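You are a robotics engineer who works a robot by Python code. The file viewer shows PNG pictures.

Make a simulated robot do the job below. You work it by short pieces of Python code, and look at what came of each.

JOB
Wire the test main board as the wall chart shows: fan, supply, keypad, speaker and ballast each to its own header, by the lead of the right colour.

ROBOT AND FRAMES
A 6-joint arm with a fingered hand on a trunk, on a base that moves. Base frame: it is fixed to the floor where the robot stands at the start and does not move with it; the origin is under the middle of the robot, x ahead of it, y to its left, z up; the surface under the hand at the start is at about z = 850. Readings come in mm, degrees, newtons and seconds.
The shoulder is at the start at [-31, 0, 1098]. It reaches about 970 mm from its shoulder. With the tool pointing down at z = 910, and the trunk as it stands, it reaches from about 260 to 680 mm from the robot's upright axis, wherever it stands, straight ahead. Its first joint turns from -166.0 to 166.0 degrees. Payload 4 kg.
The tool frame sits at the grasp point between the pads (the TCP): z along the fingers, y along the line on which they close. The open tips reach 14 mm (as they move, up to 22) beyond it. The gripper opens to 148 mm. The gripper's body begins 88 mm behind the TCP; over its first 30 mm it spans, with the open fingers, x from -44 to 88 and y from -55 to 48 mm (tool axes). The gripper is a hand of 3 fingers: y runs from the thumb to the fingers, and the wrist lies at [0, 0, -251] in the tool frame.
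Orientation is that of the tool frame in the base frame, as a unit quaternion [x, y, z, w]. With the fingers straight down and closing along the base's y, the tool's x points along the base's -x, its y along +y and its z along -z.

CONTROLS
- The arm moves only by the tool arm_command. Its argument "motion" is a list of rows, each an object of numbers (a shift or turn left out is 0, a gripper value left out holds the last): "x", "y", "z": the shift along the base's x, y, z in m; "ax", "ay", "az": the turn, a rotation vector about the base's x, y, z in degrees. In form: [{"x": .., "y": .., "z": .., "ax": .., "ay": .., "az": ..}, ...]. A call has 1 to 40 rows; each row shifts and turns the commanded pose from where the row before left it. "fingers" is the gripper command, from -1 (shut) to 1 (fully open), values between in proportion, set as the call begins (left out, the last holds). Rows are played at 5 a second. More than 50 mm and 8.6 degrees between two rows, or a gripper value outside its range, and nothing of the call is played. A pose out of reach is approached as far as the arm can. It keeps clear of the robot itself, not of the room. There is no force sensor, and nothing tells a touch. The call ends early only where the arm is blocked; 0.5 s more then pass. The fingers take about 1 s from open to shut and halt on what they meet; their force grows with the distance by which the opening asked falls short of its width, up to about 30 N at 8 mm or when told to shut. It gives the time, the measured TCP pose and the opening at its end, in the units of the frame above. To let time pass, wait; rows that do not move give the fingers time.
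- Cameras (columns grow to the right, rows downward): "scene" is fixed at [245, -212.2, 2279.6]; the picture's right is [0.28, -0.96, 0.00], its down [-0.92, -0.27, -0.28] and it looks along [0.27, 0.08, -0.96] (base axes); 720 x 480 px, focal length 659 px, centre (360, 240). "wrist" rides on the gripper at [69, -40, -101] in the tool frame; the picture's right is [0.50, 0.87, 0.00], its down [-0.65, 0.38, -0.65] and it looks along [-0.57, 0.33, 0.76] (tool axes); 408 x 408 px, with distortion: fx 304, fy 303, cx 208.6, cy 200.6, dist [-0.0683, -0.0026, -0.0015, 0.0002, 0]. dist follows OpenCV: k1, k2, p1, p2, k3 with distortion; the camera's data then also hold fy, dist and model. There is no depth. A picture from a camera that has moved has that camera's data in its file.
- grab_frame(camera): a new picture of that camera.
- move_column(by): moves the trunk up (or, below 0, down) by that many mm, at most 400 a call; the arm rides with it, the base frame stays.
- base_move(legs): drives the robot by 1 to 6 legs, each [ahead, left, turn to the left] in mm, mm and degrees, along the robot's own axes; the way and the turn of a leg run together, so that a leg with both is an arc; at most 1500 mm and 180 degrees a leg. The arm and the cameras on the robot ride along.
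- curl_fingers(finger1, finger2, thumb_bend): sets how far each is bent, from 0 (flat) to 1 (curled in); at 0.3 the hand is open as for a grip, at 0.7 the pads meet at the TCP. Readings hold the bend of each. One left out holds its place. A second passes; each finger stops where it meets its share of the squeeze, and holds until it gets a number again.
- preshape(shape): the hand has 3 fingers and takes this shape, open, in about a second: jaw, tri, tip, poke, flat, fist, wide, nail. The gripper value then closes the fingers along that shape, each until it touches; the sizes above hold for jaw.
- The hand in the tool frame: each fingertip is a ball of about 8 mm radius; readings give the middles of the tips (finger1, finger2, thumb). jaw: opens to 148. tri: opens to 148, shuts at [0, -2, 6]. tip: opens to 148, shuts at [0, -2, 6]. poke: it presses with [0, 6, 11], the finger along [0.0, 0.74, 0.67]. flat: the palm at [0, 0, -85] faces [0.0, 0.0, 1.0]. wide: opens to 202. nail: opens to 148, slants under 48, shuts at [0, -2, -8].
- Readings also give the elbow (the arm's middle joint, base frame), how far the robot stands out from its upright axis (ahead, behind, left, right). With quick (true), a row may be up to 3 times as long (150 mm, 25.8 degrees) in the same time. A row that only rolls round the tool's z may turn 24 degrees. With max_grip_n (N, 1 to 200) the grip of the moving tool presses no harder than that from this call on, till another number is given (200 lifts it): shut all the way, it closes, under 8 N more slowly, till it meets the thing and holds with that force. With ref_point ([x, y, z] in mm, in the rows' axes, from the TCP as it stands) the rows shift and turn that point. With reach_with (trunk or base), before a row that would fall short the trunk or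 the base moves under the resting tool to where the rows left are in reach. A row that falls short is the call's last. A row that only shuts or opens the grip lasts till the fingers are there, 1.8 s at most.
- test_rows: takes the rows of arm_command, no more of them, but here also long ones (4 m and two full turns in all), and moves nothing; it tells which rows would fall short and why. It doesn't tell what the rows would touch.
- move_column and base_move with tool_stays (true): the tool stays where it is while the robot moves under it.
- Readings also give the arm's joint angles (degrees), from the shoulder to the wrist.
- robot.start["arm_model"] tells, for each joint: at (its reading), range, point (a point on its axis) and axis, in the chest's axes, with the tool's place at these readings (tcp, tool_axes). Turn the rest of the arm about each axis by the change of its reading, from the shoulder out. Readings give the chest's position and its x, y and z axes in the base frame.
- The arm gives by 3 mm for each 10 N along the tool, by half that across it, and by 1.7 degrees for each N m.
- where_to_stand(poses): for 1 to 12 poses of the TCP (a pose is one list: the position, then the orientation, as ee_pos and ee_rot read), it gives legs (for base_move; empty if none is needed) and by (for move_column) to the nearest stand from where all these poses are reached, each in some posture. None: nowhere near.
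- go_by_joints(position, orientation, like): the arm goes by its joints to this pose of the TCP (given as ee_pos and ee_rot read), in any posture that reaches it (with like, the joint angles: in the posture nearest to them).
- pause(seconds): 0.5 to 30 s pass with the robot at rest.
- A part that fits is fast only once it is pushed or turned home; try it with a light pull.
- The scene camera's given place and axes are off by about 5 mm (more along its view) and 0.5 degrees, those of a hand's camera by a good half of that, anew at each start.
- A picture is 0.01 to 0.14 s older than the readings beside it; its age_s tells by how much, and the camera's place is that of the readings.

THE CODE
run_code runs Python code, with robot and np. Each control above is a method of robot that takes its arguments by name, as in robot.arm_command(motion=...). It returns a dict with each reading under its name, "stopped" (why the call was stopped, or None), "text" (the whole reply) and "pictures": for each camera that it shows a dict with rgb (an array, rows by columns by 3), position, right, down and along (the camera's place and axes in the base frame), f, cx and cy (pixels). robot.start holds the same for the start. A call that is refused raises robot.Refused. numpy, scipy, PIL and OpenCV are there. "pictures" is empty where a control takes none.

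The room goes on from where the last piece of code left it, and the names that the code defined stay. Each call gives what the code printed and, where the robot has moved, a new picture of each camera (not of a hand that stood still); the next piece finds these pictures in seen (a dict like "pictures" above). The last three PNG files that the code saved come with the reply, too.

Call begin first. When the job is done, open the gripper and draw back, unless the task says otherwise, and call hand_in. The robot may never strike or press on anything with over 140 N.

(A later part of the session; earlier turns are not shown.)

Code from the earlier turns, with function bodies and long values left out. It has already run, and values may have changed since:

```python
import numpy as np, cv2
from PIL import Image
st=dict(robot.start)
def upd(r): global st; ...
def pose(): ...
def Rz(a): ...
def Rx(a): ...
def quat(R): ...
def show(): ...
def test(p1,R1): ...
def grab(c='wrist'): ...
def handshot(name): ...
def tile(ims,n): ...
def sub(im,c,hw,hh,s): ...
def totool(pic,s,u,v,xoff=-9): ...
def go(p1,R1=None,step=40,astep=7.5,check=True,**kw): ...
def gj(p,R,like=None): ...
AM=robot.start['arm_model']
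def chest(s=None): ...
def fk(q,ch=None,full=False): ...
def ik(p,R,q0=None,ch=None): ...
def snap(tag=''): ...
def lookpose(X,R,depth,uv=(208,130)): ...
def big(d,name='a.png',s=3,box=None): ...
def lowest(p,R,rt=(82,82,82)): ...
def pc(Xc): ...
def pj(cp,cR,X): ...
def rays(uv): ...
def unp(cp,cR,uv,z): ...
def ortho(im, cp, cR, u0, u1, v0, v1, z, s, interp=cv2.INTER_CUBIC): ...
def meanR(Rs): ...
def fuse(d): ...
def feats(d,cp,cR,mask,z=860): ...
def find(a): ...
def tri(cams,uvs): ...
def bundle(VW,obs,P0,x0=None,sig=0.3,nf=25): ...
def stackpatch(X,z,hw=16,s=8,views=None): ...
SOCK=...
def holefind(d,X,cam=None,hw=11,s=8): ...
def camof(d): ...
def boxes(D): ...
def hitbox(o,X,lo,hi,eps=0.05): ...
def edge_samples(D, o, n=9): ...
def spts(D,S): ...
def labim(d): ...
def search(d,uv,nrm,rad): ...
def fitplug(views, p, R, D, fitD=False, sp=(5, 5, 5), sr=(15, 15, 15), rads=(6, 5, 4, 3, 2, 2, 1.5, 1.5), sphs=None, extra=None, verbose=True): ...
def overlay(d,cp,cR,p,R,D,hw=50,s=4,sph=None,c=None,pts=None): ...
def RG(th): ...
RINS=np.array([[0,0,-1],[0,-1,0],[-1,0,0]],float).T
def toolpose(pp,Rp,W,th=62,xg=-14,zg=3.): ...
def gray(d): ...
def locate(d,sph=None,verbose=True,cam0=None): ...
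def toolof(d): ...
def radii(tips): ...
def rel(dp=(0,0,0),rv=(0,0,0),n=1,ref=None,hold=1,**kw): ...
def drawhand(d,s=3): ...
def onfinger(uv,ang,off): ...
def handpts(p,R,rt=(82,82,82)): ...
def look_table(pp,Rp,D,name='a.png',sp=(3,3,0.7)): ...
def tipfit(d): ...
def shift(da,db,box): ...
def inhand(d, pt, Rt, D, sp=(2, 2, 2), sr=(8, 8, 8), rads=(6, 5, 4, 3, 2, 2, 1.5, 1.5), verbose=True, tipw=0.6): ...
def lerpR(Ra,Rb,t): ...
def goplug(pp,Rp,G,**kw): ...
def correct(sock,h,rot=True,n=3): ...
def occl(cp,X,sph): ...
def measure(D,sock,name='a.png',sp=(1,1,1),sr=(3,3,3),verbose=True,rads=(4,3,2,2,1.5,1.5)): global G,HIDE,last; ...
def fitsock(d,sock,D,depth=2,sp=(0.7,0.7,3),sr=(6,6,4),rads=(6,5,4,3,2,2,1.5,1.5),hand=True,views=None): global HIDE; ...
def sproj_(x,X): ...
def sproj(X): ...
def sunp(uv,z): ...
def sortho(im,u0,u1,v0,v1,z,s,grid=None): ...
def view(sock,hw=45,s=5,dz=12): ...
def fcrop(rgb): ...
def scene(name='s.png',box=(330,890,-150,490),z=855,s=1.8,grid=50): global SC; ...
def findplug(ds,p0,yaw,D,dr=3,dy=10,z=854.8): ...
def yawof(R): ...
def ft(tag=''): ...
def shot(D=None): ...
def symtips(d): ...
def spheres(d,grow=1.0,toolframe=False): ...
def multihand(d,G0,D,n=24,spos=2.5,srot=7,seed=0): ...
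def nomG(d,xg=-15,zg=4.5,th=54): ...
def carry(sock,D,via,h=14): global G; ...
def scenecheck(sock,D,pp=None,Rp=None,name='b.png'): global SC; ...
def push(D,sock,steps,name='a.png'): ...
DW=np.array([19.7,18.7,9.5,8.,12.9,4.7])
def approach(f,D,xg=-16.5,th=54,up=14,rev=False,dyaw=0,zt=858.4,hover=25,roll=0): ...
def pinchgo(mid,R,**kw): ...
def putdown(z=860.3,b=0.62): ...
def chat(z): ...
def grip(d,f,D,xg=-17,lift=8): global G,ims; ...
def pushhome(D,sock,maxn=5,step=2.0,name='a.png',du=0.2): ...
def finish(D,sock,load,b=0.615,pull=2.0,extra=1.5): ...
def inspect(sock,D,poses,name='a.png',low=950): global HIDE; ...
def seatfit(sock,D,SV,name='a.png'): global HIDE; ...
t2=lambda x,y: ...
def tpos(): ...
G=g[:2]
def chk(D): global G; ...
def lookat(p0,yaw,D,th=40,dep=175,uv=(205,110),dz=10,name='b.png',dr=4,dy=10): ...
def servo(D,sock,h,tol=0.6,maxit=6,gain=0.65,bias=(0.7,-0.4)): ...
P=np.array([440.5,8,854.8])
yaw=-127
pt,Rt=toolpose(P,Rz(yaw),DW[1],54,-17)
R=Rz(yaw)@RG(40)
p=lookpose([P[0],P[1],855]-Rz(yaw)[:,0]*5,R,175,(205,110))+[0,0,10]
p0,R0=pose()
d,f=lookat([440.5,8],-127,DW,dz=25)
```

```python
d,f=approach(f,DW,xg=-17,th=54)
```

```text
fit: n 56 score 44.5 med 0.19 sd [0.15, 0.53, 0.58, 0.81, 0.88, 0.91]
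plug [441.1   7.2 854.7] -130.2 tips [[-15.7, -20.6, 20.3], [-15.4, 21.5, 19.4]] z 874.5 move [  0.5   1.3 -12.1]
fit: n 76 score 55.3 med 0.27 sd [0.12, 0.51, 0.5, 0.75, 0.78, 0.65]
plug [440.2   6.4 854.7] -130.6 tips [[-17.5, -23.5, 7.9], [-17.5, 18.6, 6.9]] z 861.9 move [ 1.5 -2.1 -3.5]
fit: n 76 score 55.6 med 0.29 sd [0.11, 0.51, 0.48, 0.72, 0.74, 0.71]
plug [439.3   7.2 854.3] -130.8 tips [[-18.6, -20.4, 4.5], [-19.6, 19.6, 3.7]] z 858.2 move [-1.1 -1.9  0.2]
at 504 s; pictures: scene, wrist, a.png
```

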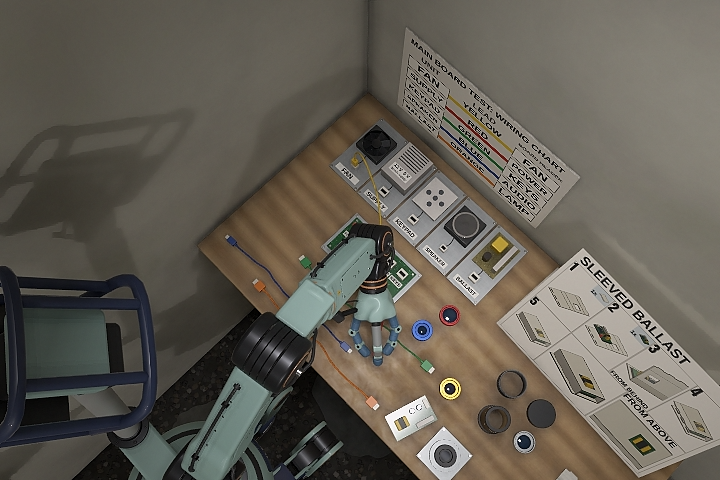

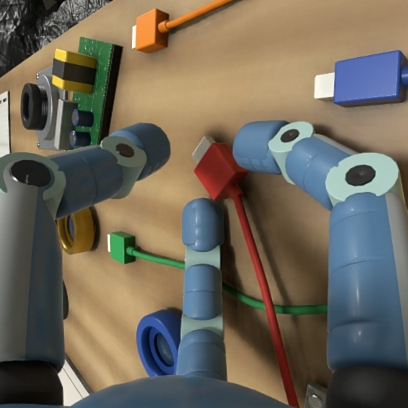

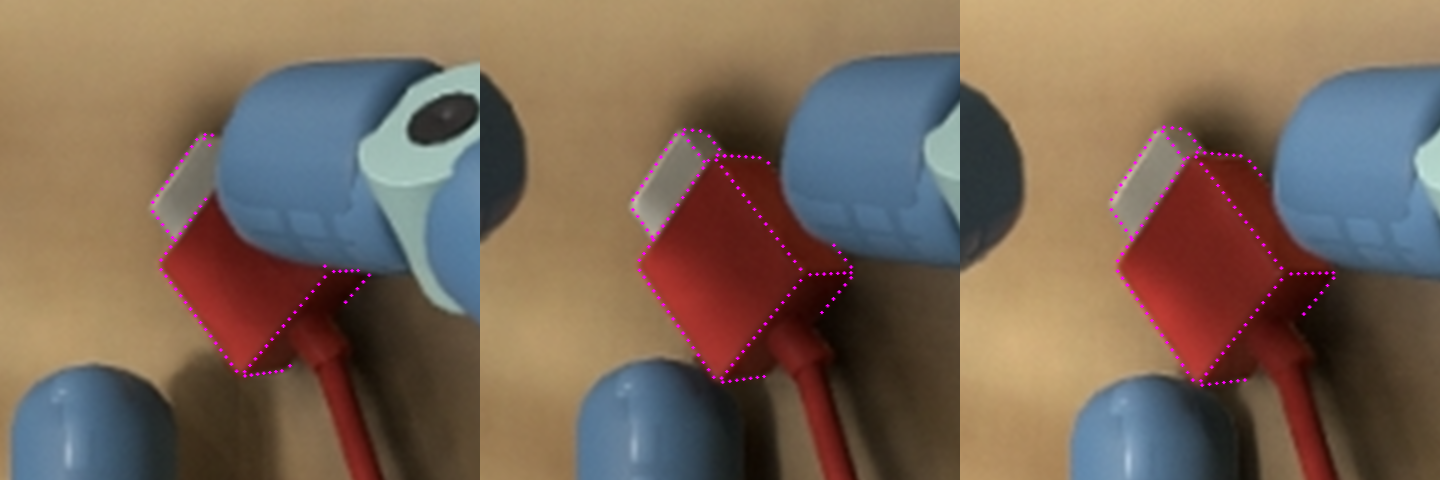

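```python
g=grip(d,f,DW)
```

```text
down tips [[20.1, 10.9, 5.1], [-20.7, 11.0, 6.6]] sep 40.8 [0.62, 0.62, 0.61] z 871.3
touch tips [[16.2, 8.3, 7.8], [-15.0, 8.1, 6.4]] sep 31.2 [0.64, 0.65, 0.61] z 868.9
down tips [[16.2, 8.3, 7.8], [-15.0, 8.1, 6.4]] sep 31.2 [0.64, 0.65, 0.61] z 868.2
squeeze tips [[15.0, 5.2, 10.3], [-14.9, 4.7, 9.6]] sep 29.9 [0.64, 0.64, 0.61] z 868.5
up tips [[15.0, 5.2, 10.3], [-14.9, 4.7, 9.6]] sep 29.9 [0.64, 0.64, 0.61] z 874.9
again tips [[14.5, 5.0, 9.0], [-14.5, 5.1, 8.8]] sep 29.0 [0.64, 0.64, 0.61] z 874.8
fit: n 45 score 35.7 med 0.22 sd [0.59, 0.27, 0.96, 1.24, 1.98, 1.31]
in hand: tips [[-16.3, -14.7, 5.9], [-15.8, 14.3, 5.5], [-0.0, -0.6, 29.8]] theta 51.8 x_t [-0.023, -1.0, 0.014]
at 510 s; pictures: scene, wrist, a.png
```

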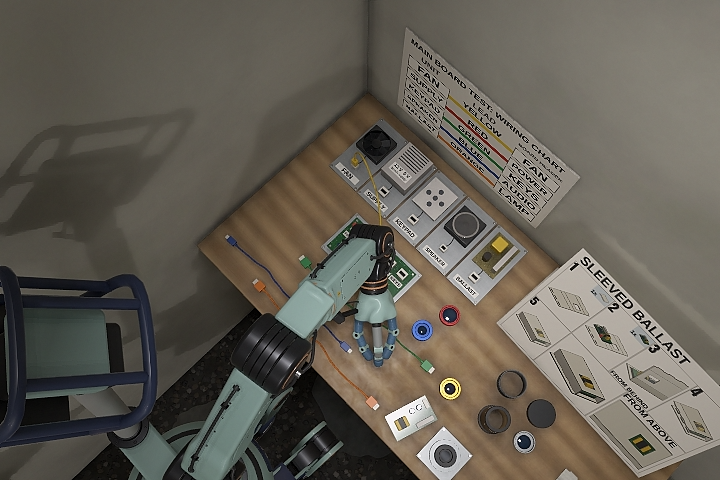

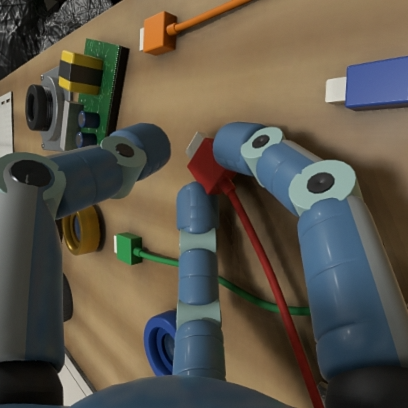

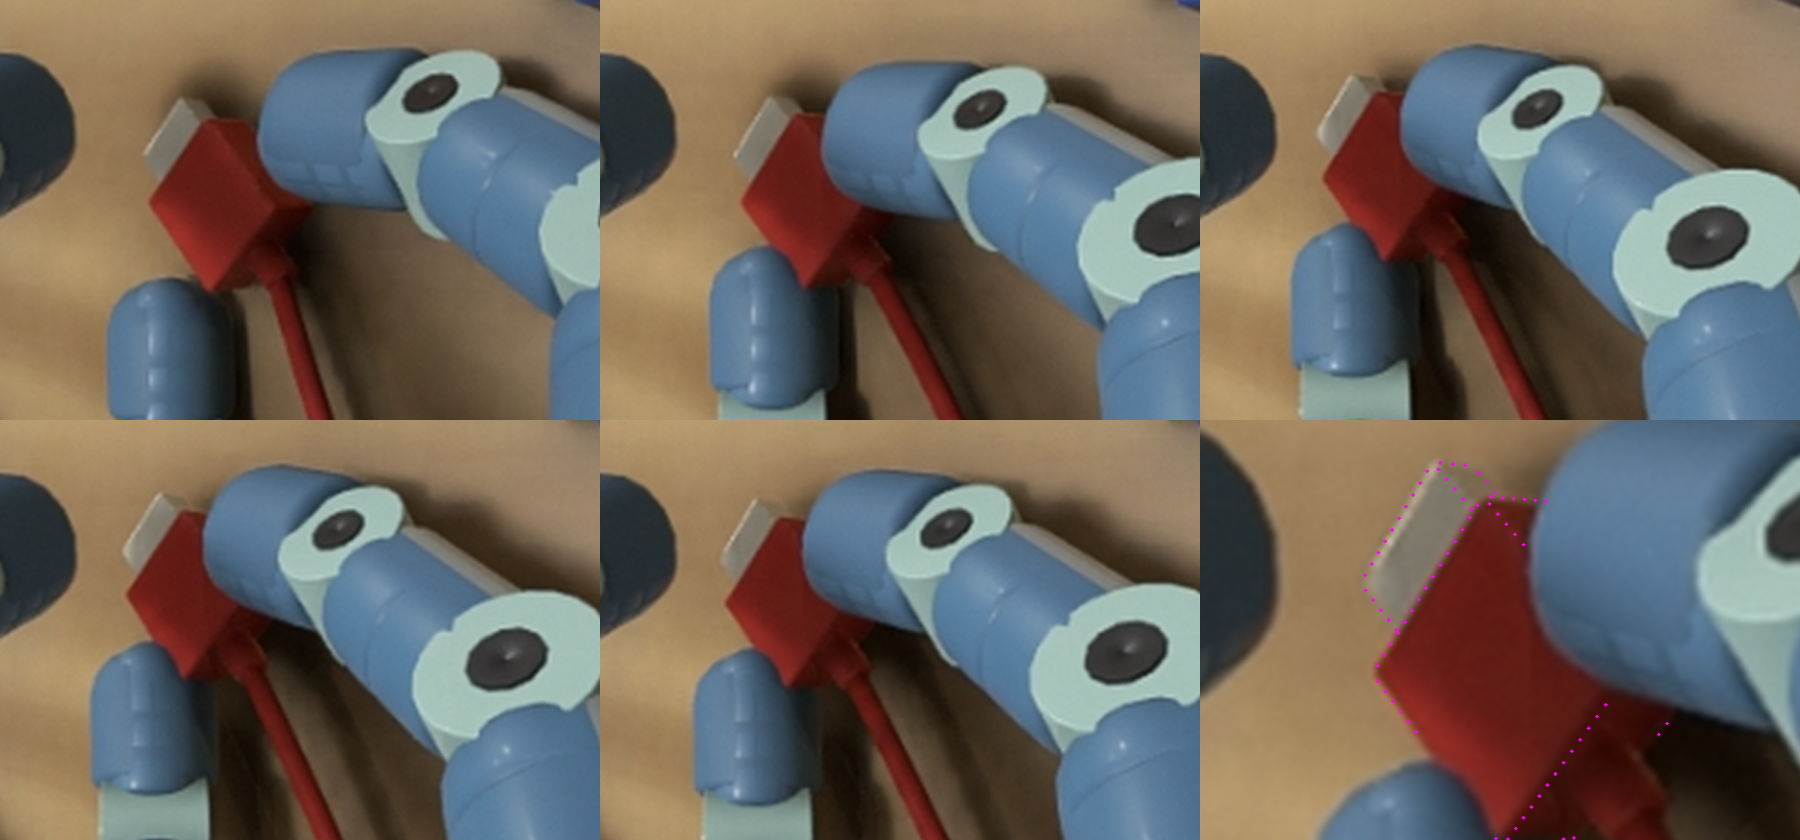

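```python
def pathcheck(via,sock=None):
    p,R=pose();R0_=R@G[1];q=None
    for t,pos in via+([(1,SOCK[sock]+[0,0,0])] if sock else []):
        Rt=lerpR(R0_,RINS,t)@G[1].T;pt=np.array(pos,float)-Rt@G[0];q,e=ik(pt,Rt,q)
        print(t,np.round(pos),q.round(0).tolist(),round(e,2),np.round(lowest(pt,Rt,(24,24,24))))
via=[(0,[445,12,885]),(0.3,[480,40,945]),(0.6,[560,80,995]),(0.85,[650,140,1015]),(1,[715,230,1015]),(1,[723,268,1005]),(1,[723,268,935])]
pathcheck(via,'sup')
```

```text
0 [445  12 885] [-11.0, 24.0, 0.0, 89.0, -33.0, 100.0, -30.0] 0.0 [878. 248. 655.]
0.3 [480  40 945] [-7.0, 11.0, 0.0, 86.0, -21.0, 91.0, -23.0] 0.0 [945. 207. 625.]
0.6 [560  80 995] [-5.0, 5.0, 0.0, 82.0, -10.0, 77.0, -13.0] 0.0 [1003.  184.  605.]
0.85 [ 650  140 1015] [-8.0, 4.0, 0.0, 83.0, -7.0, 55.0, 2.0] 0.0 [1014.  225.  668.]
1 [ 715  230 1015] [-18.0, 10.0, 0.0, 81.0, -19.0, 41.0, 26.0] 0.0 [1007.  316.  721.]
1 [ 723  268 1005] [-22.0, 13.0, 0.0, 77.0, -23.0, 42.0, 32.0] 0.0 [997. 354. 729.]
1 [723 268 935] [-21.0, 16.0, 0.0, 86.0, -28.0, 33.0, 38.0] 0.0 [927. 354. 729.]
1 [721. 268. 867.] [-21.0, 19.0, 0.0, 91.0, -37.0, 24.0, 48.0] 0.0 [860. 354. 728.]
at 510 s; pictures: none, as the robot has not moved
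```

```python
p,R=pose();R0c=R@G[1]
for t,pos in via[:5]:
    goplug(pos,lerpR(R0c,RINS,t),G,step=12,astep=4)
g=chk(DW)
```

```text
fit: n 43 score 36.4 med 0.16 sd [0.47, 0.25, 0.81, 1.0, 1.9, 1.26]
in hand: tips [[-17.4, -14.7, 5.4], [-16.3, 14.3, 4.7], [-3.0, -0.4, 30.5]] theta 56.8 x_t [-0.046, -0.999, 0.027]
 tips [[14.5, 5.0, 9.0], [-14.5, 5.1, 8.8]] sep 29.0 [0.64, 0.64, 0.61] z 1035.4
at 520 s; pictures: scene, wrist
```

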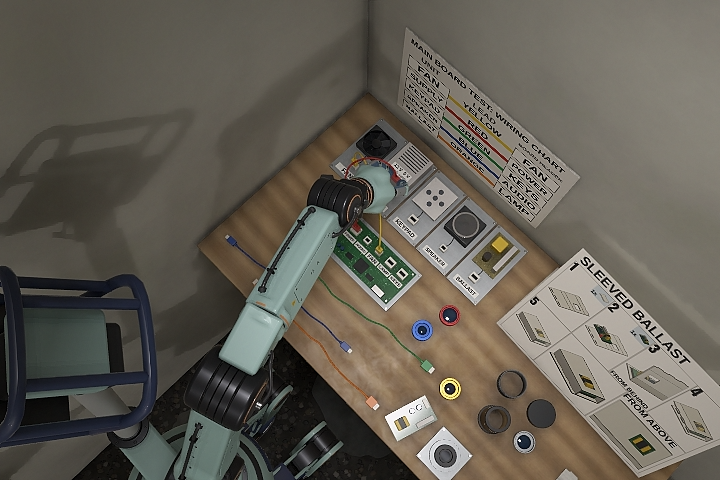

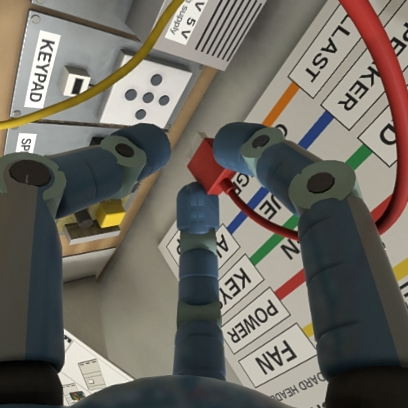

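```python
carry('sup',DW,[(1,[723,268,1005]),(1,[723,268,935])])
```

```text
fit: n 26 score 18.9 med 0.16 sd [0.59, 0.33, 1.07, 1.39, 2.04, 2.81]
in hand: tips [[-18.4, -14.2, 7.2], [-16.8, 14.7, 5.0], [-2.7, 0.9, 30.9]] theta 54.6 x_t [-0.065, -0.995, 0.076]
 tips [[14.5, 5.0, 9.0], [-14.5, 5.1, 8.8]] sep 29.0 [0.64, 0.64, 0.61] z 956.8
locate: n 46 in 41 med 0.15 corr [-0.12, 0.43, -0.82, -0.01, 0.01, -0.03] sd [0.16, 0.09, 0.23]
fit: n 47 score 36.8 med 0.18 sd [0.53, 0.26, 0.91, 0.99, 1.66, 1.16]
in hand: tips [[-18.6, -14.6, 7.0], [-16.7, 14.3, 5.4], [-3.2, -0.1, 31.3]] theta 55.5 x_t [-0.074, -0.996, 0.058]
nose-socket [0.04, 0.85, 14.75] turn [0.7, 1.0, -0.8] score 37 nloc 41 tool [705.3, 268.0, 911.8] G [-1.8, 0.2, 26.8]
[-18.7, 17.8, 0.0, 88.0, -18.9, 27.8, 28.0]
at 524 s; pictures: scene, wrist, a.png
```

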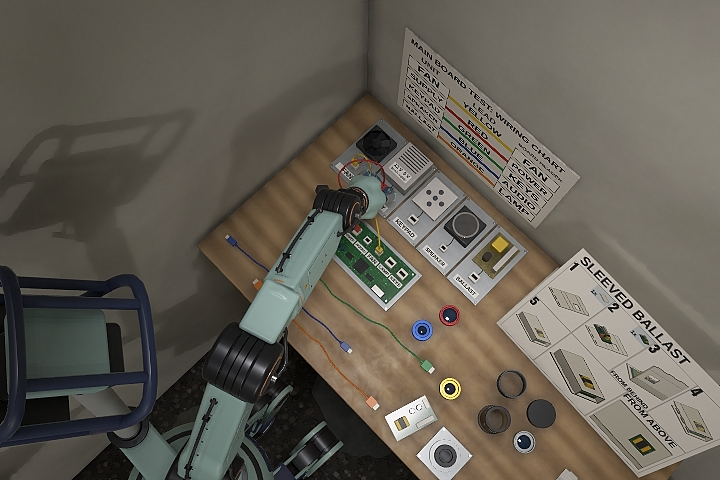

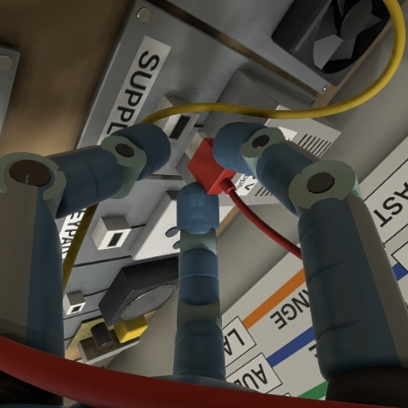

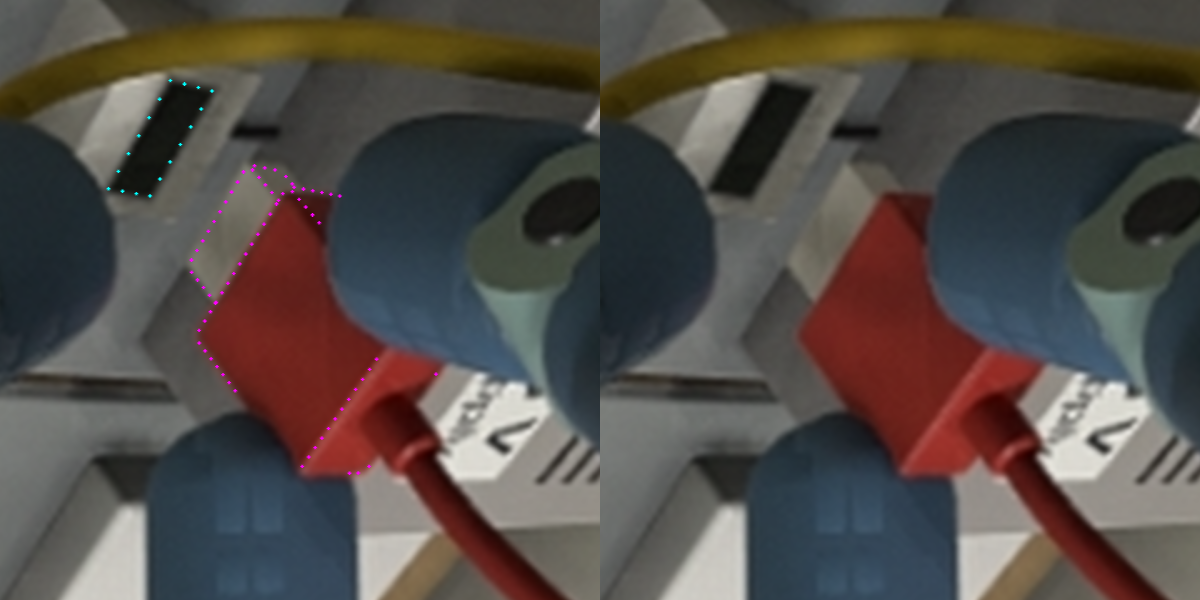

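```python
servo(DW,'sup',5,1.0);servo(DW,'sup',2.0);z_start=last['p'][2]
push(DW,'sup',[2,2,[0.4,0,-2],[0.4,0,-2]])
```

```text
nose-socket [0.41, 0.94, 6.46] turn [0.6, 1.2, -0.9] score 35 nloc 33 tool [705.7, 268.0, 903.5] G [-1.8, 0.1, 26.8]
nose-socket [-0.65, 0.39, 4.92] turn [0.4, 0.8, -1.0] score 37 nloc 32 tool [704.8, 267.3, 902.0] G [-1.7, 0.1, 26.8]
nose-socket [0.95, -0.21, 3.56] turn [0.3, 0.6, -1.1] score 35 nloc 32 tool [706.5, 266.7, 900.7] G [-1.7, 0.0, 26.8]
nose-socket [0.92, -0.16, 4.6] turn [0.3, 0.5, -1.1] score 35 nloc 34 tool [706.5, 266.8, 901.7] G [-1.7, -0.0, 26.7]
nose-socket [0.86, -1.68, 2.57] turn [0.2, 0.5, -1.1] score 36 nloc 33 tool [706.5, 265.2, 899.6] G [-1.7, -0.0, 26.7]
nose-socket [0.78, 0.89, 1.65] turn [0.3, 0.3, -1.1] score 35 nloc 27 tool [706.5, 267.7, 898.8] G [-1.5, -0.1, 26.7]
nose-socket [0.76, -0.03, 2.52] turn [0.2, 0.2, -1.1] score 34 nloc 30 tool [706.5, 266.8, 899.6] G [-1.6, -0.1, 26.6]
nose-socket [0.89, 0.19, 0.6] turn [0.3, 1.2, -1.4] score 34 nloc 28 tool [706.5, 266.9, 897.4] G [-1.5, 0.0, 26.4]
    tips [[14.5, 5.0, 9.0], [-14.5, 5.1, 8.8]] sep 29.0 [0.64, 0.64, 0.61] z 898.3
nose-socket [0.8, 0.17, -0.35] turn [0.2, 1.4, -1.6] score 33 nloc 29 tool [706.5, 266.9, 896.4] G [-1.4, 0.0, 26.3]
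    tips [[14.5, 5.0, 9.0], [-14.5, 5.1, 8.8]] sep 29.0 [0.64, 0.64, 0.61] z 897.3
nose-socket [0.89, 0.25, -1.42] turn [-0.5, 1.6, -2.7] score 35 nloc 27 tool [706.3, 266.9, 894.9] G [-1.5, 0.4, 26.1]
    tips [[14.5, 5.0, 9.0], [-15.1, 5.8, 9.1]] sep 29.6 [0.64, 0.64, 0.61] z 894.8
nose-socket [2.59, -0.36, -2.42] turn [-2.2, 3.2, -2.5] score 33 nloc 31 tool [707.1, 265.6, 893.3] G [-1.1, 1.3, 26.0]
    tips [[14.3, 6.3, 8.8], [-15.1, 5.8, 9.1]] sep 29.4 [0.64, 0.64, 0.61] z 893.4
at 534 s; pictures: scene, wrist, a.png
```

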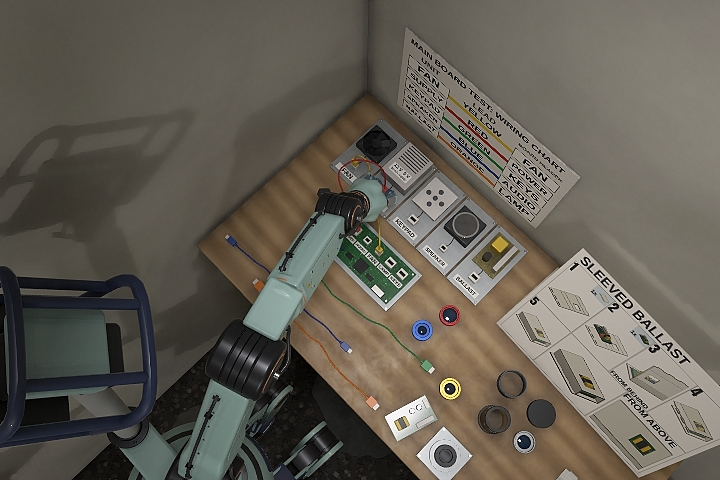

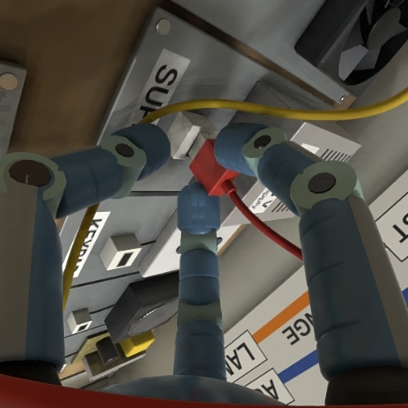

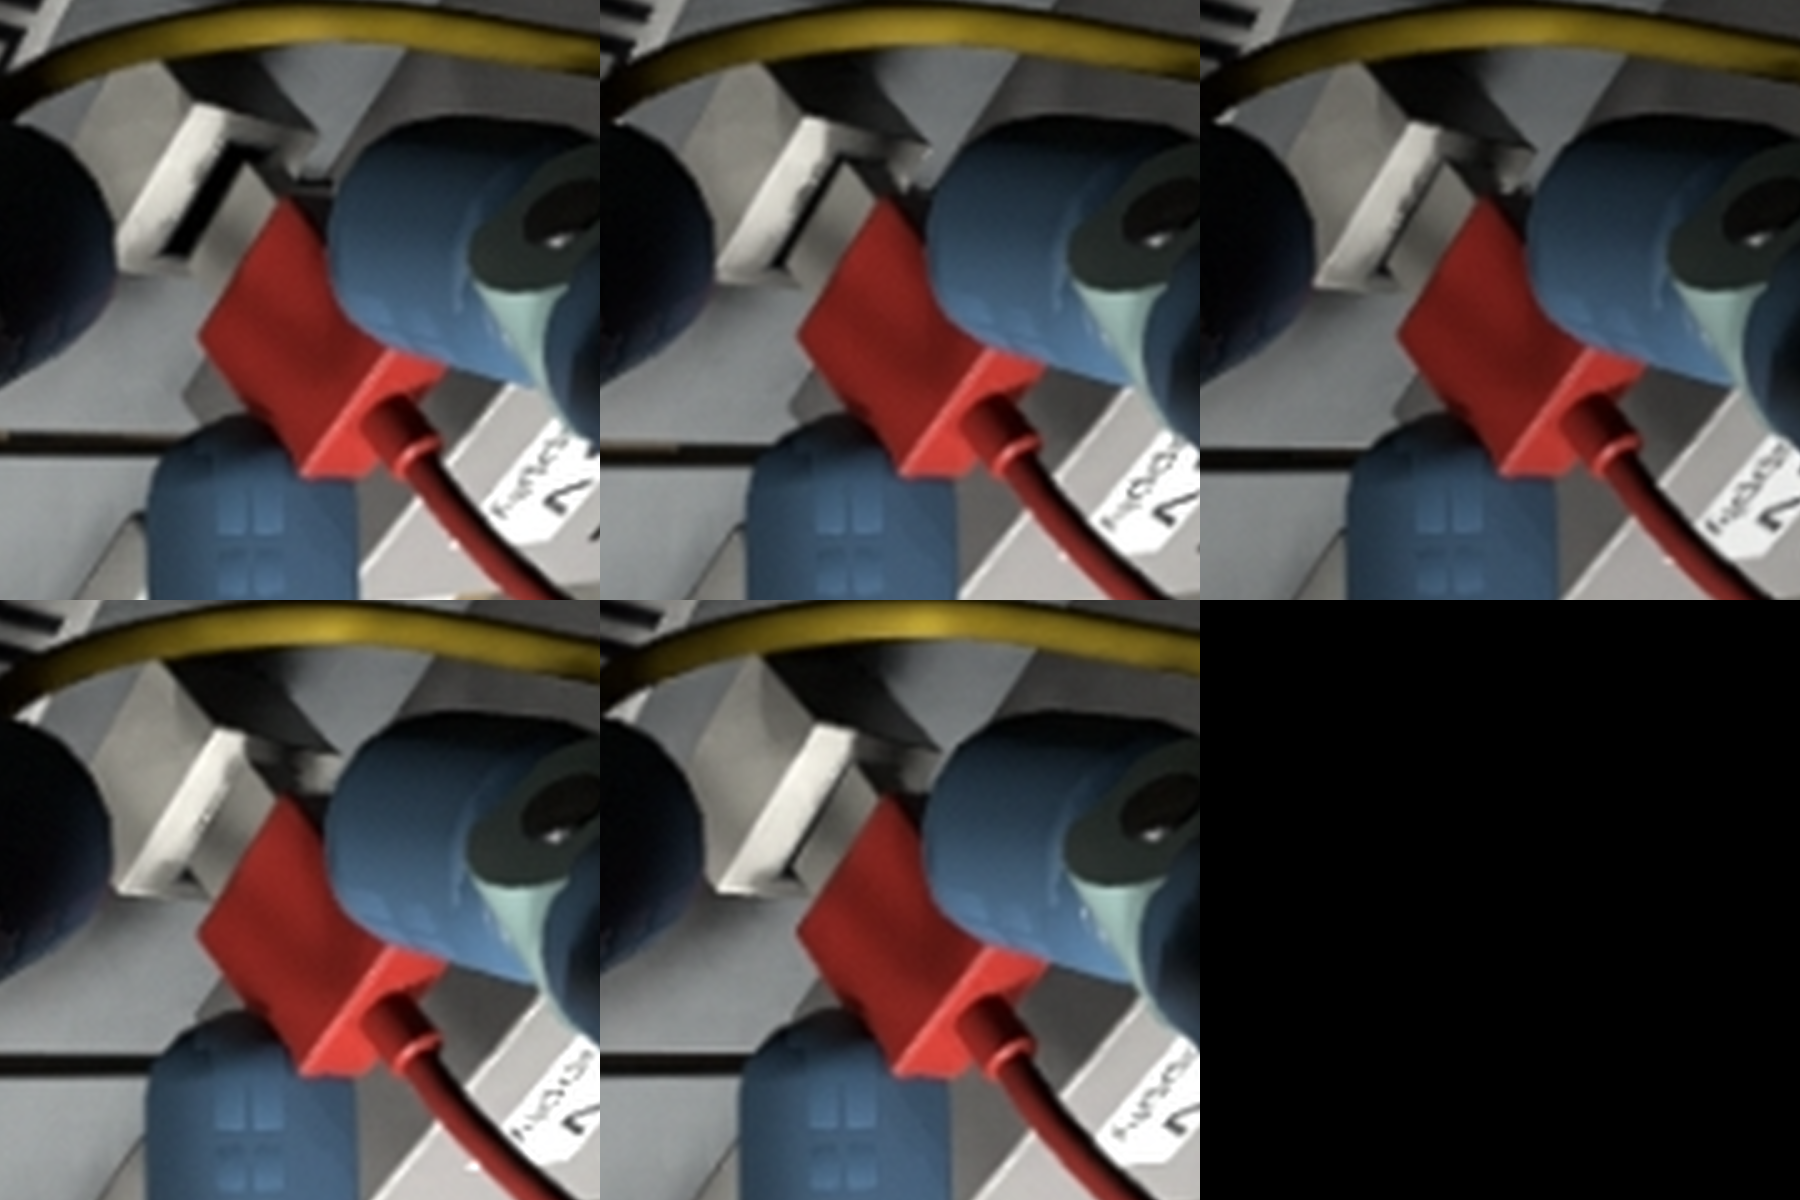

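```python
tot=pushhome(DW,'sup',5);print(tot,z_start-last['p'][2])
```

```text
nose-socket [2.54, -0.3, -2.28] turn [-2.3, 3.3, -2.4] score 34 nloc 33 tool [707.3, 266.0, 892.6] G [-1.3, 1.5, 25.2]
    tips [[14.3, 6.3, 8.8], [-15.1, 5.8, 9.1]] sep 29.4 [0.64, 0.64, 0.61] z 892.6
nose-socket [2.3, -0.23, -2.08] turn [-2.1, 3.4, -2.0] score 35 nloc 30 tool [707.2, 266.2, 892.1] G [-1.4, 1.8, 24.5]
    tips [[14.3, 6.3, 8.8], [-15.1, 5.8, 9.1]] sep 29.4 [0.64, 0.64, 0.61] z 892.7
nose-socket [2.32, 0.28, -8.9] turn [-1.0, 3.9, -2.0] score 2 nloc 43 tool [707.7, 266.7, 885.9] G [-1.2, 1.1, 24.8]
    tips [[12.9, 6.2, 8.7], [-13.3, 6.3, 7.9]] sep 26.2 [0.66, 0.66, 0.61] z 886.9
6.0 13.670458928452149
at 537 s; pictures: scene, wrist, a.png
```

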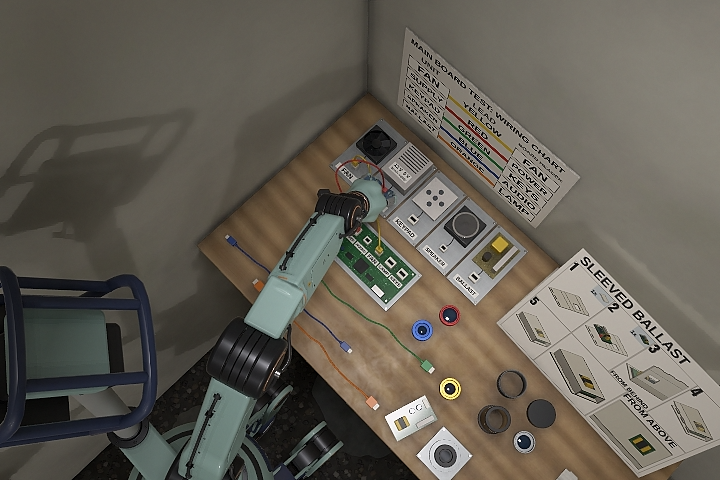

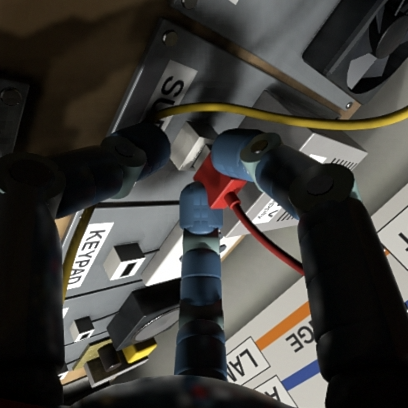

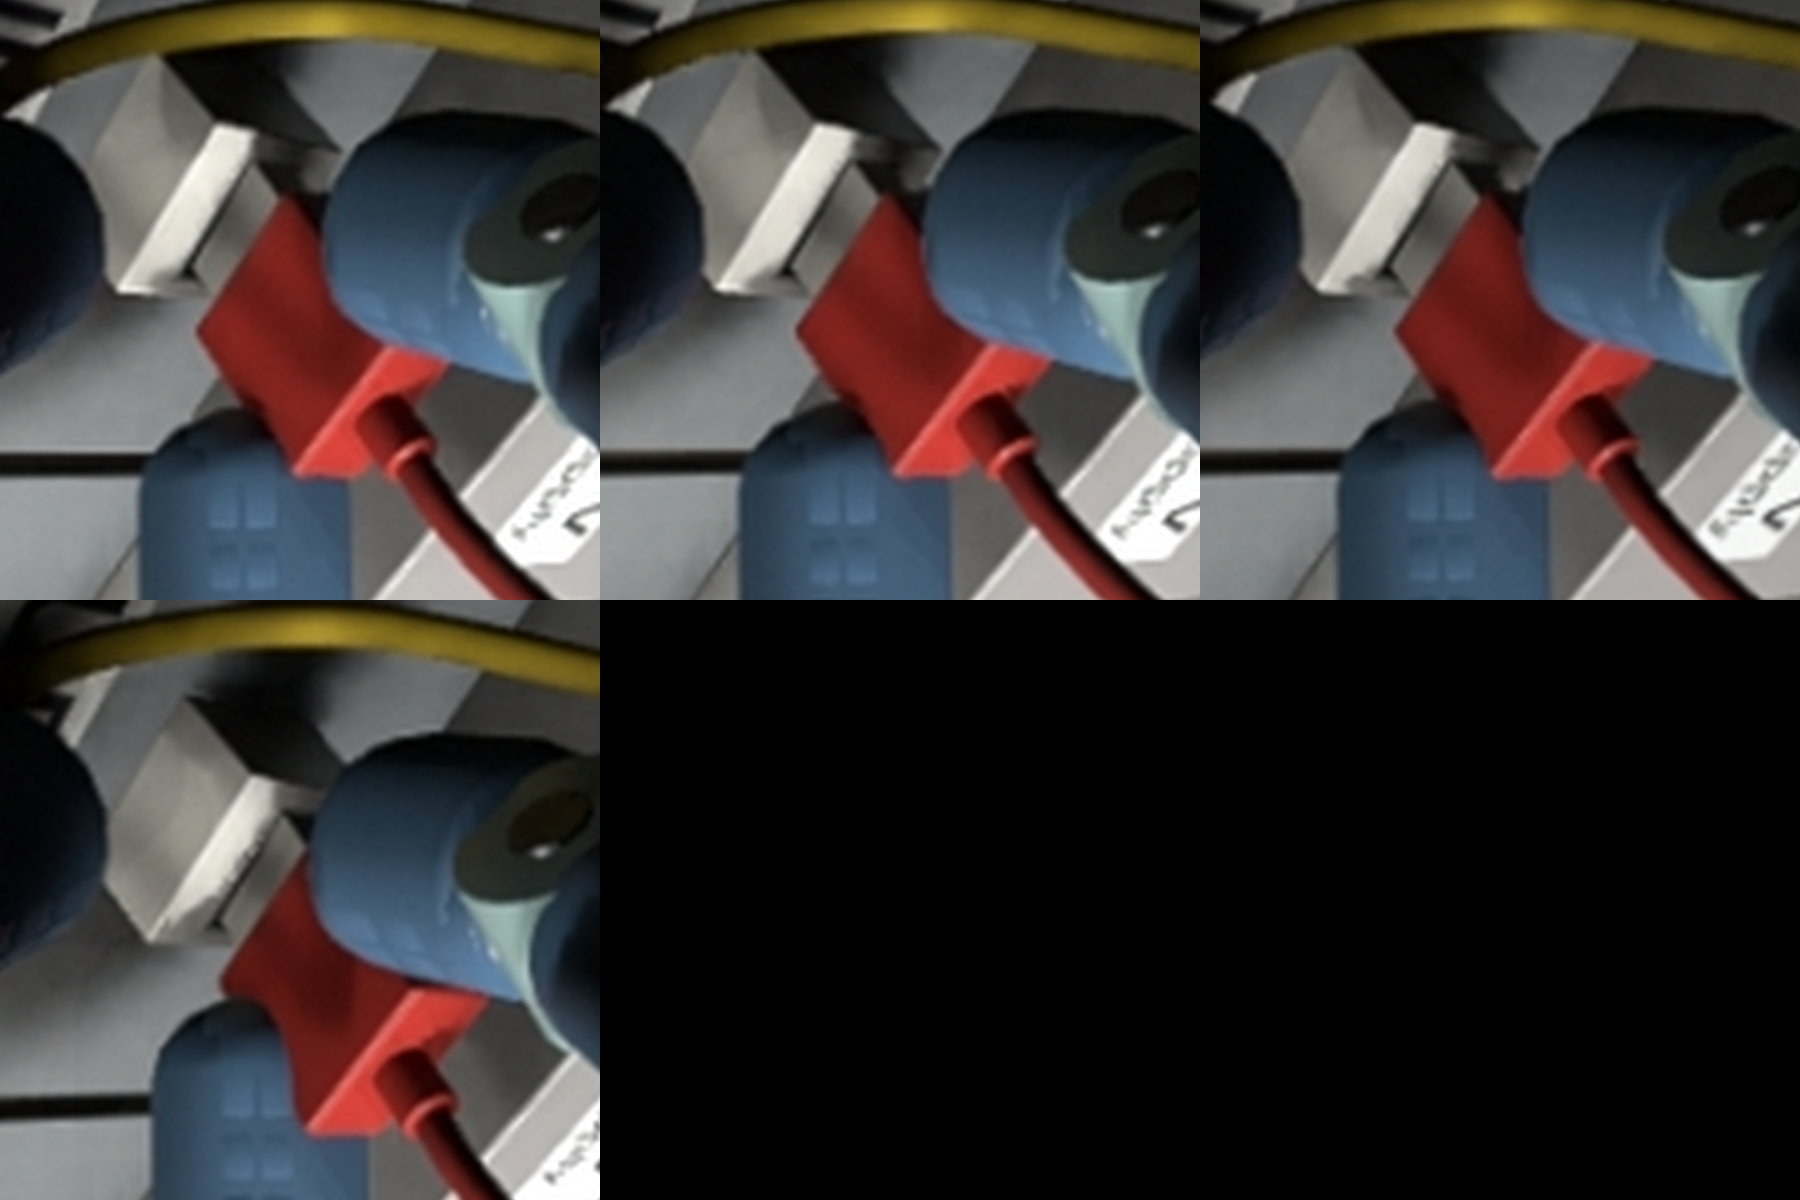

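```python
d,im=view('sup',60,8)
best=None
for dep in (1,2.5,4):
    f=fitsock(d,'sup',DW,dep)
    if best is None or f[3]>best[3]: best=f
f=best
dd=dict(d);dd['rgb']=(255*(d['rgb']/255.)**0.6).astype(np.uint8)
Image.fromarray(np.hstack([overlay(dd,*camof(d),f[0],f[1],DW,55,8,spheres(d,0)),sub(dd['rgb'],pj(*camof(d),f[0]-f[1][:,0]*5),55,55,8)])).save('a.png')
```

```text
tool [707.7, 266.7, 885.9] tips [[12.9, 6.2, 8.7], [-13.3, 6.3, 7.9]] [0.66, 0.66, 0.61]
fit: n 39 score 29.5 med 0.27 sd [0.39, 0.28, 0.39, 1.16, 1.0, 1.82]
sup nose-socket [0.21, 0.14, -0.73] lean [-1.4, -8.4, -0.4] tips [[-9.5, -12.3, 2.2], [-7.8, 13.9, 0.6], [3.6, 1.1, 28.9]]
fit: n 39 score 29.4 med 0.28 sd [0.39, 0.28, 0.39, 1.16, 1.01, 1.82]
sup nose-socket [0.23, 0.14, -0.76] lean [-1.3, -8.3, -0.3] tips [[-9.5, -12.3, 2.2], [-7.8, 13.8, 0.7], [3.6, 1.0, 28.9]]
fit: n 39 score 29.1 med 0.26 sd [0.4, 0.28, 0.39, 1.17, 1.04, 1.83]
sup nose-socket [0.25, 0.14, -0.82] lean [-1.1, -8.1, -0.2] tips [[-9.5, -12.3, 2.2], [-7.9, 13.8, 0.8], [3.6, 0.9, 29.0]]
at 537 s; pictures: a.png
```

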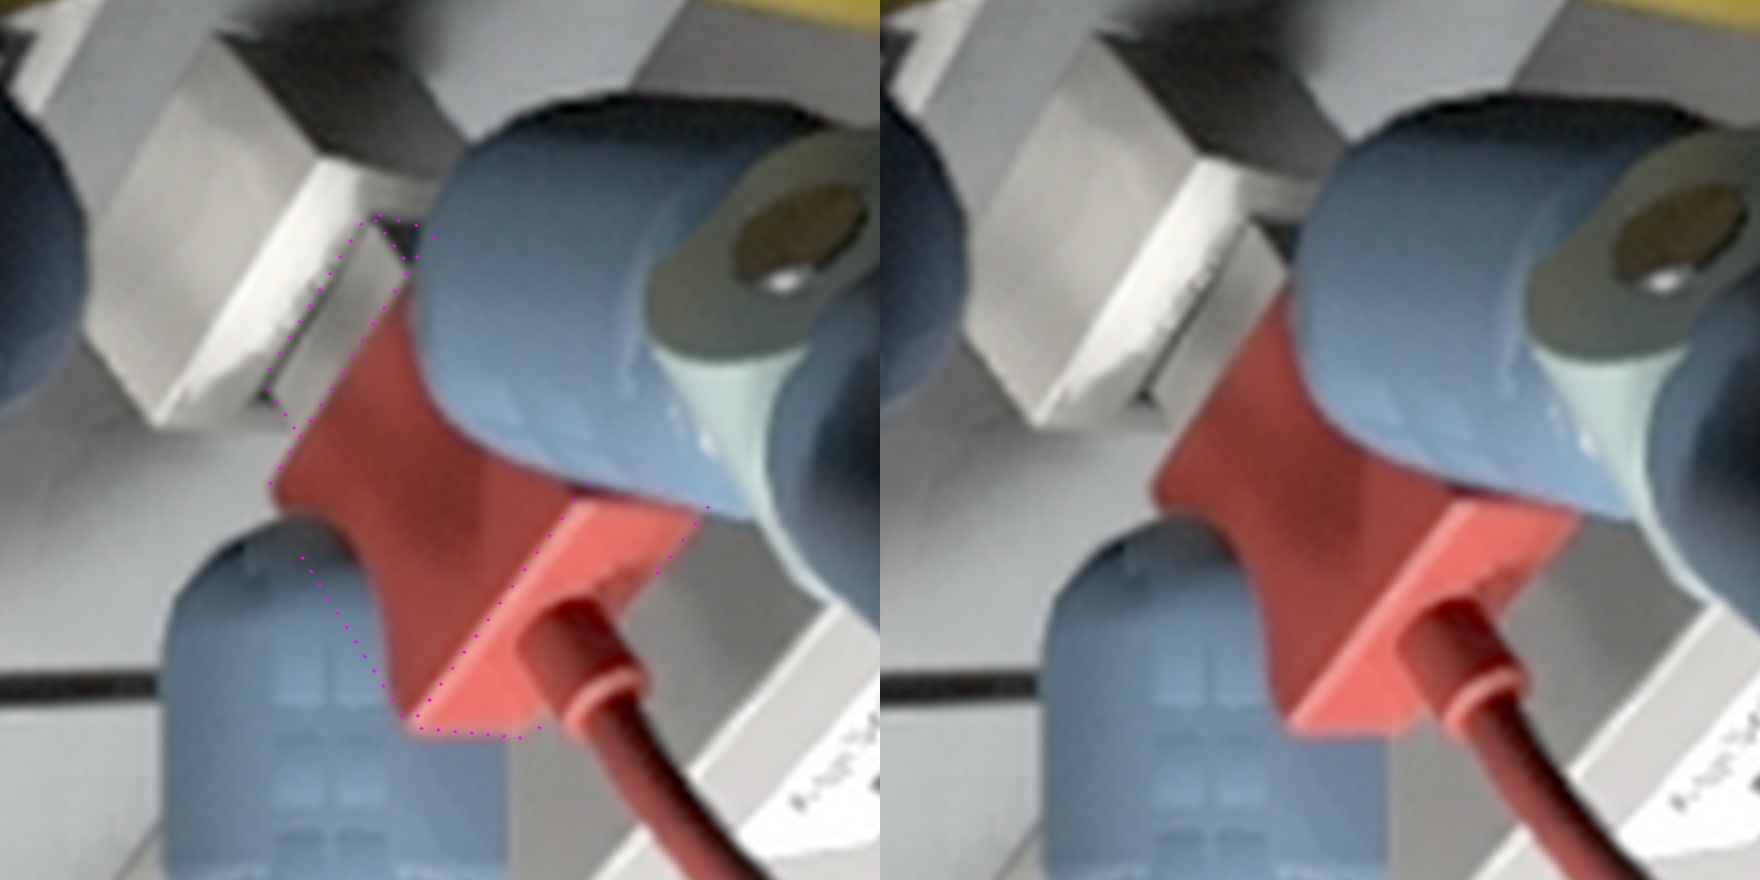

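```python
p,R=toolof(d);G=(R.T@(f[0]-p),R.T@f[1])
def bright(d,g=0.6):
    dd=dict(d);dd['rgb']=(255*(d['rgb']/255.)**g).astype(np.uint8);return dd
def zoom(sock,D,d=None,hw=30,s=10):
    d=d or last['d']
    return sub(bright(d)['rgb'],pj(*camof(d),SOCK[sock]+[0,0,2]),hw,hw,s)
Z0=zoom('sup',DW,d)
nose=f[0]+f[1][:,0]*8
rel([0,0,2.0],n=2,hold=2)
rel([0,0,0],[1,8,0],n=4,ref=nose-p,hold=2)
measure(DW,'sup',sp=(.5,.5,.5),sr=(4,4,4));ft()
Image.fromarray(np.hstack([Z0,zoom('sup',DW)])).save('b.png')
```

```text
locate: n 69 in 64 med 0.13 corr [0.3, 0.48, -0.73, -0.01, 0.01, 0.04] sd [0.11, 0.09, 0.16]
fit: n 40 score 31.5 med 0.19 sd [0.28, 0.17, 0.38, 0.8, 1.59, 1.17]
in hand: tips [[-10.2, -12.5, 2.1], [-8.1, 13.8, 0.7], [2.4, 0.1, 28.9]] theta 64.1 x_t [-0.107, -0.993, 0.04]
nose-socket [0.29, 0.34, 0.93] turn [1.0, 2.1, -1.2] score 31 nloc 64 tool [710.3, 266.8, 889.7] G [-0.5, 3.3, 17.0]
 tips [[13.1, 5.7, 8.4], [-13.3, 6.3, 7.9]] sep 26.4 [0.66, 0.65, 0.61] z 890.3
at 539 s; pictures: scene, wrist, a.png, b.png
```

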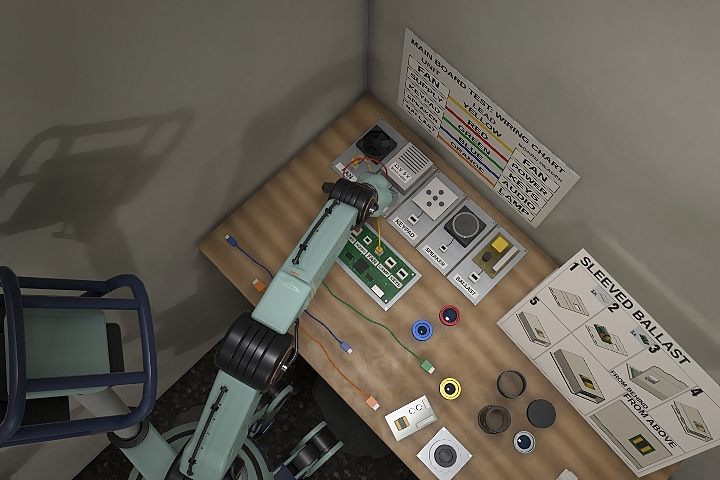

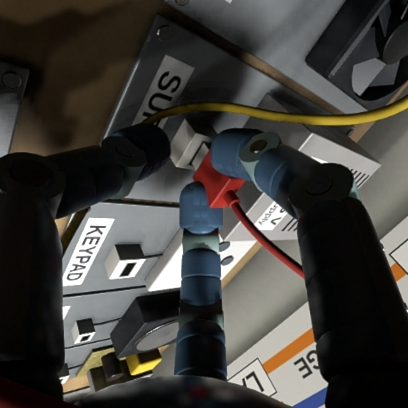

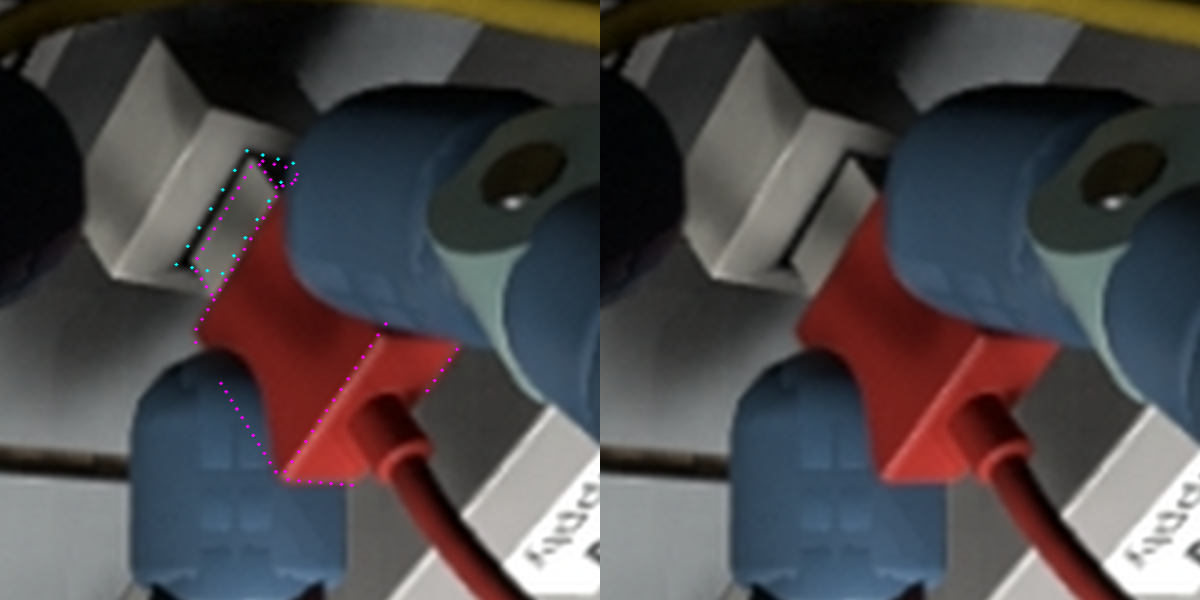

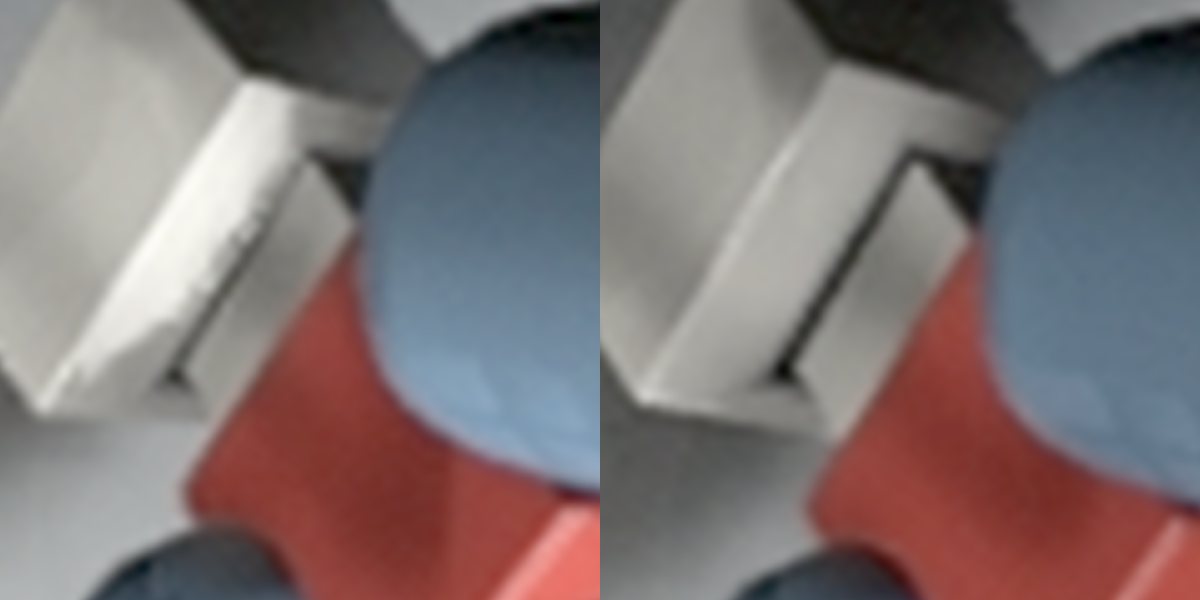

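```python
upd(robot.curl_fingers(finger1=0.735,finger2=0.735));ft('firm')
measure(DW,'sup',None,sp=(.3,.3,.3),sr=(2,2,2),verbose=False);Zs=[zoom('sup',DW)]
rel([0,-0.7,0],[0.5,2,-1],n=2,ref=last['nose']-last['p'],hold=2)
measure(DW,'sup',None,sp=(.3,.3,.3),sr=(2,2,2),verbose=False);Zs.append(zoom('sup',DW));z_start=last['p'][2]
for i in range(3):
    rel([0,0,-1.5],n=2,hold=2);measure(DW,'sup',None,sp=(.3,.3,.3),sr=(2,2,2),verbose=False);Zs.append(zoom('sup',DW));ft()
Image.fromarray(tile(Zs,3)).save('a.png')
```

```text
firm tips [[11.7, 2.8, 7.0], [-13.0, 3.4, 7.3]] sep 24.7 [0.67, 0.66, 0.61] z 890.2
nose-socket [0.89, 0.48, 0.61] turn [-1.2, 4.3, -1.8] score 13 nloc 66 tool [710.9, 266.8, 889.6] G [-0.8, 2.8, 17.1]
nose-socket [1.07, -0.42, -0.21] turn [-1.9, 4.5, -1.4] score 24 nloc 69 tool [711.8, 266.1, 889.3] G [-0.9, 2.5, 17.1]
nose-socket [0.92, 0.07, -0.9] turn [-2.4, 4.6, -1.9] score 25 nloc 71 tool [711.6, 266.6, 888.5] G [-1.0, 2.7, 17.0]
 tips [[11.7, 2.8, 7.0], [-13.0, 3.4, 7.3]] sep 24.7 [0.67, 0.66, 0.61] z 888.6
nose-socket [0.71, -0.74, -1.6] turn [-2.3, 5.3, -1.2] score 22 nloc 66 tool [711.0, 265.7, 887.5] G [-0.9, 3.1, 16.9]
 tips [[13.4, 3.1, 7.2], [-13.0, 3.4, 7.3]] sep 26.4 [0.67, 0.67, 0.61] z 887.4
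nose-socket [0.76, -0.73, -2.3] turn [-3.0, 6.4, -0.8] score 20 nloc 67 tool [710.6, 265.6, 886.4] G [-0.9, 3.4, 16.7]
 tips [[13.0, 4.4, 6.2], [-13.0, 3.4, 7.3]] sep 26.0 [0.67, 0.67, 0.61] z 886.6
at 544 s; pictures: scene, wrist, a.png
```

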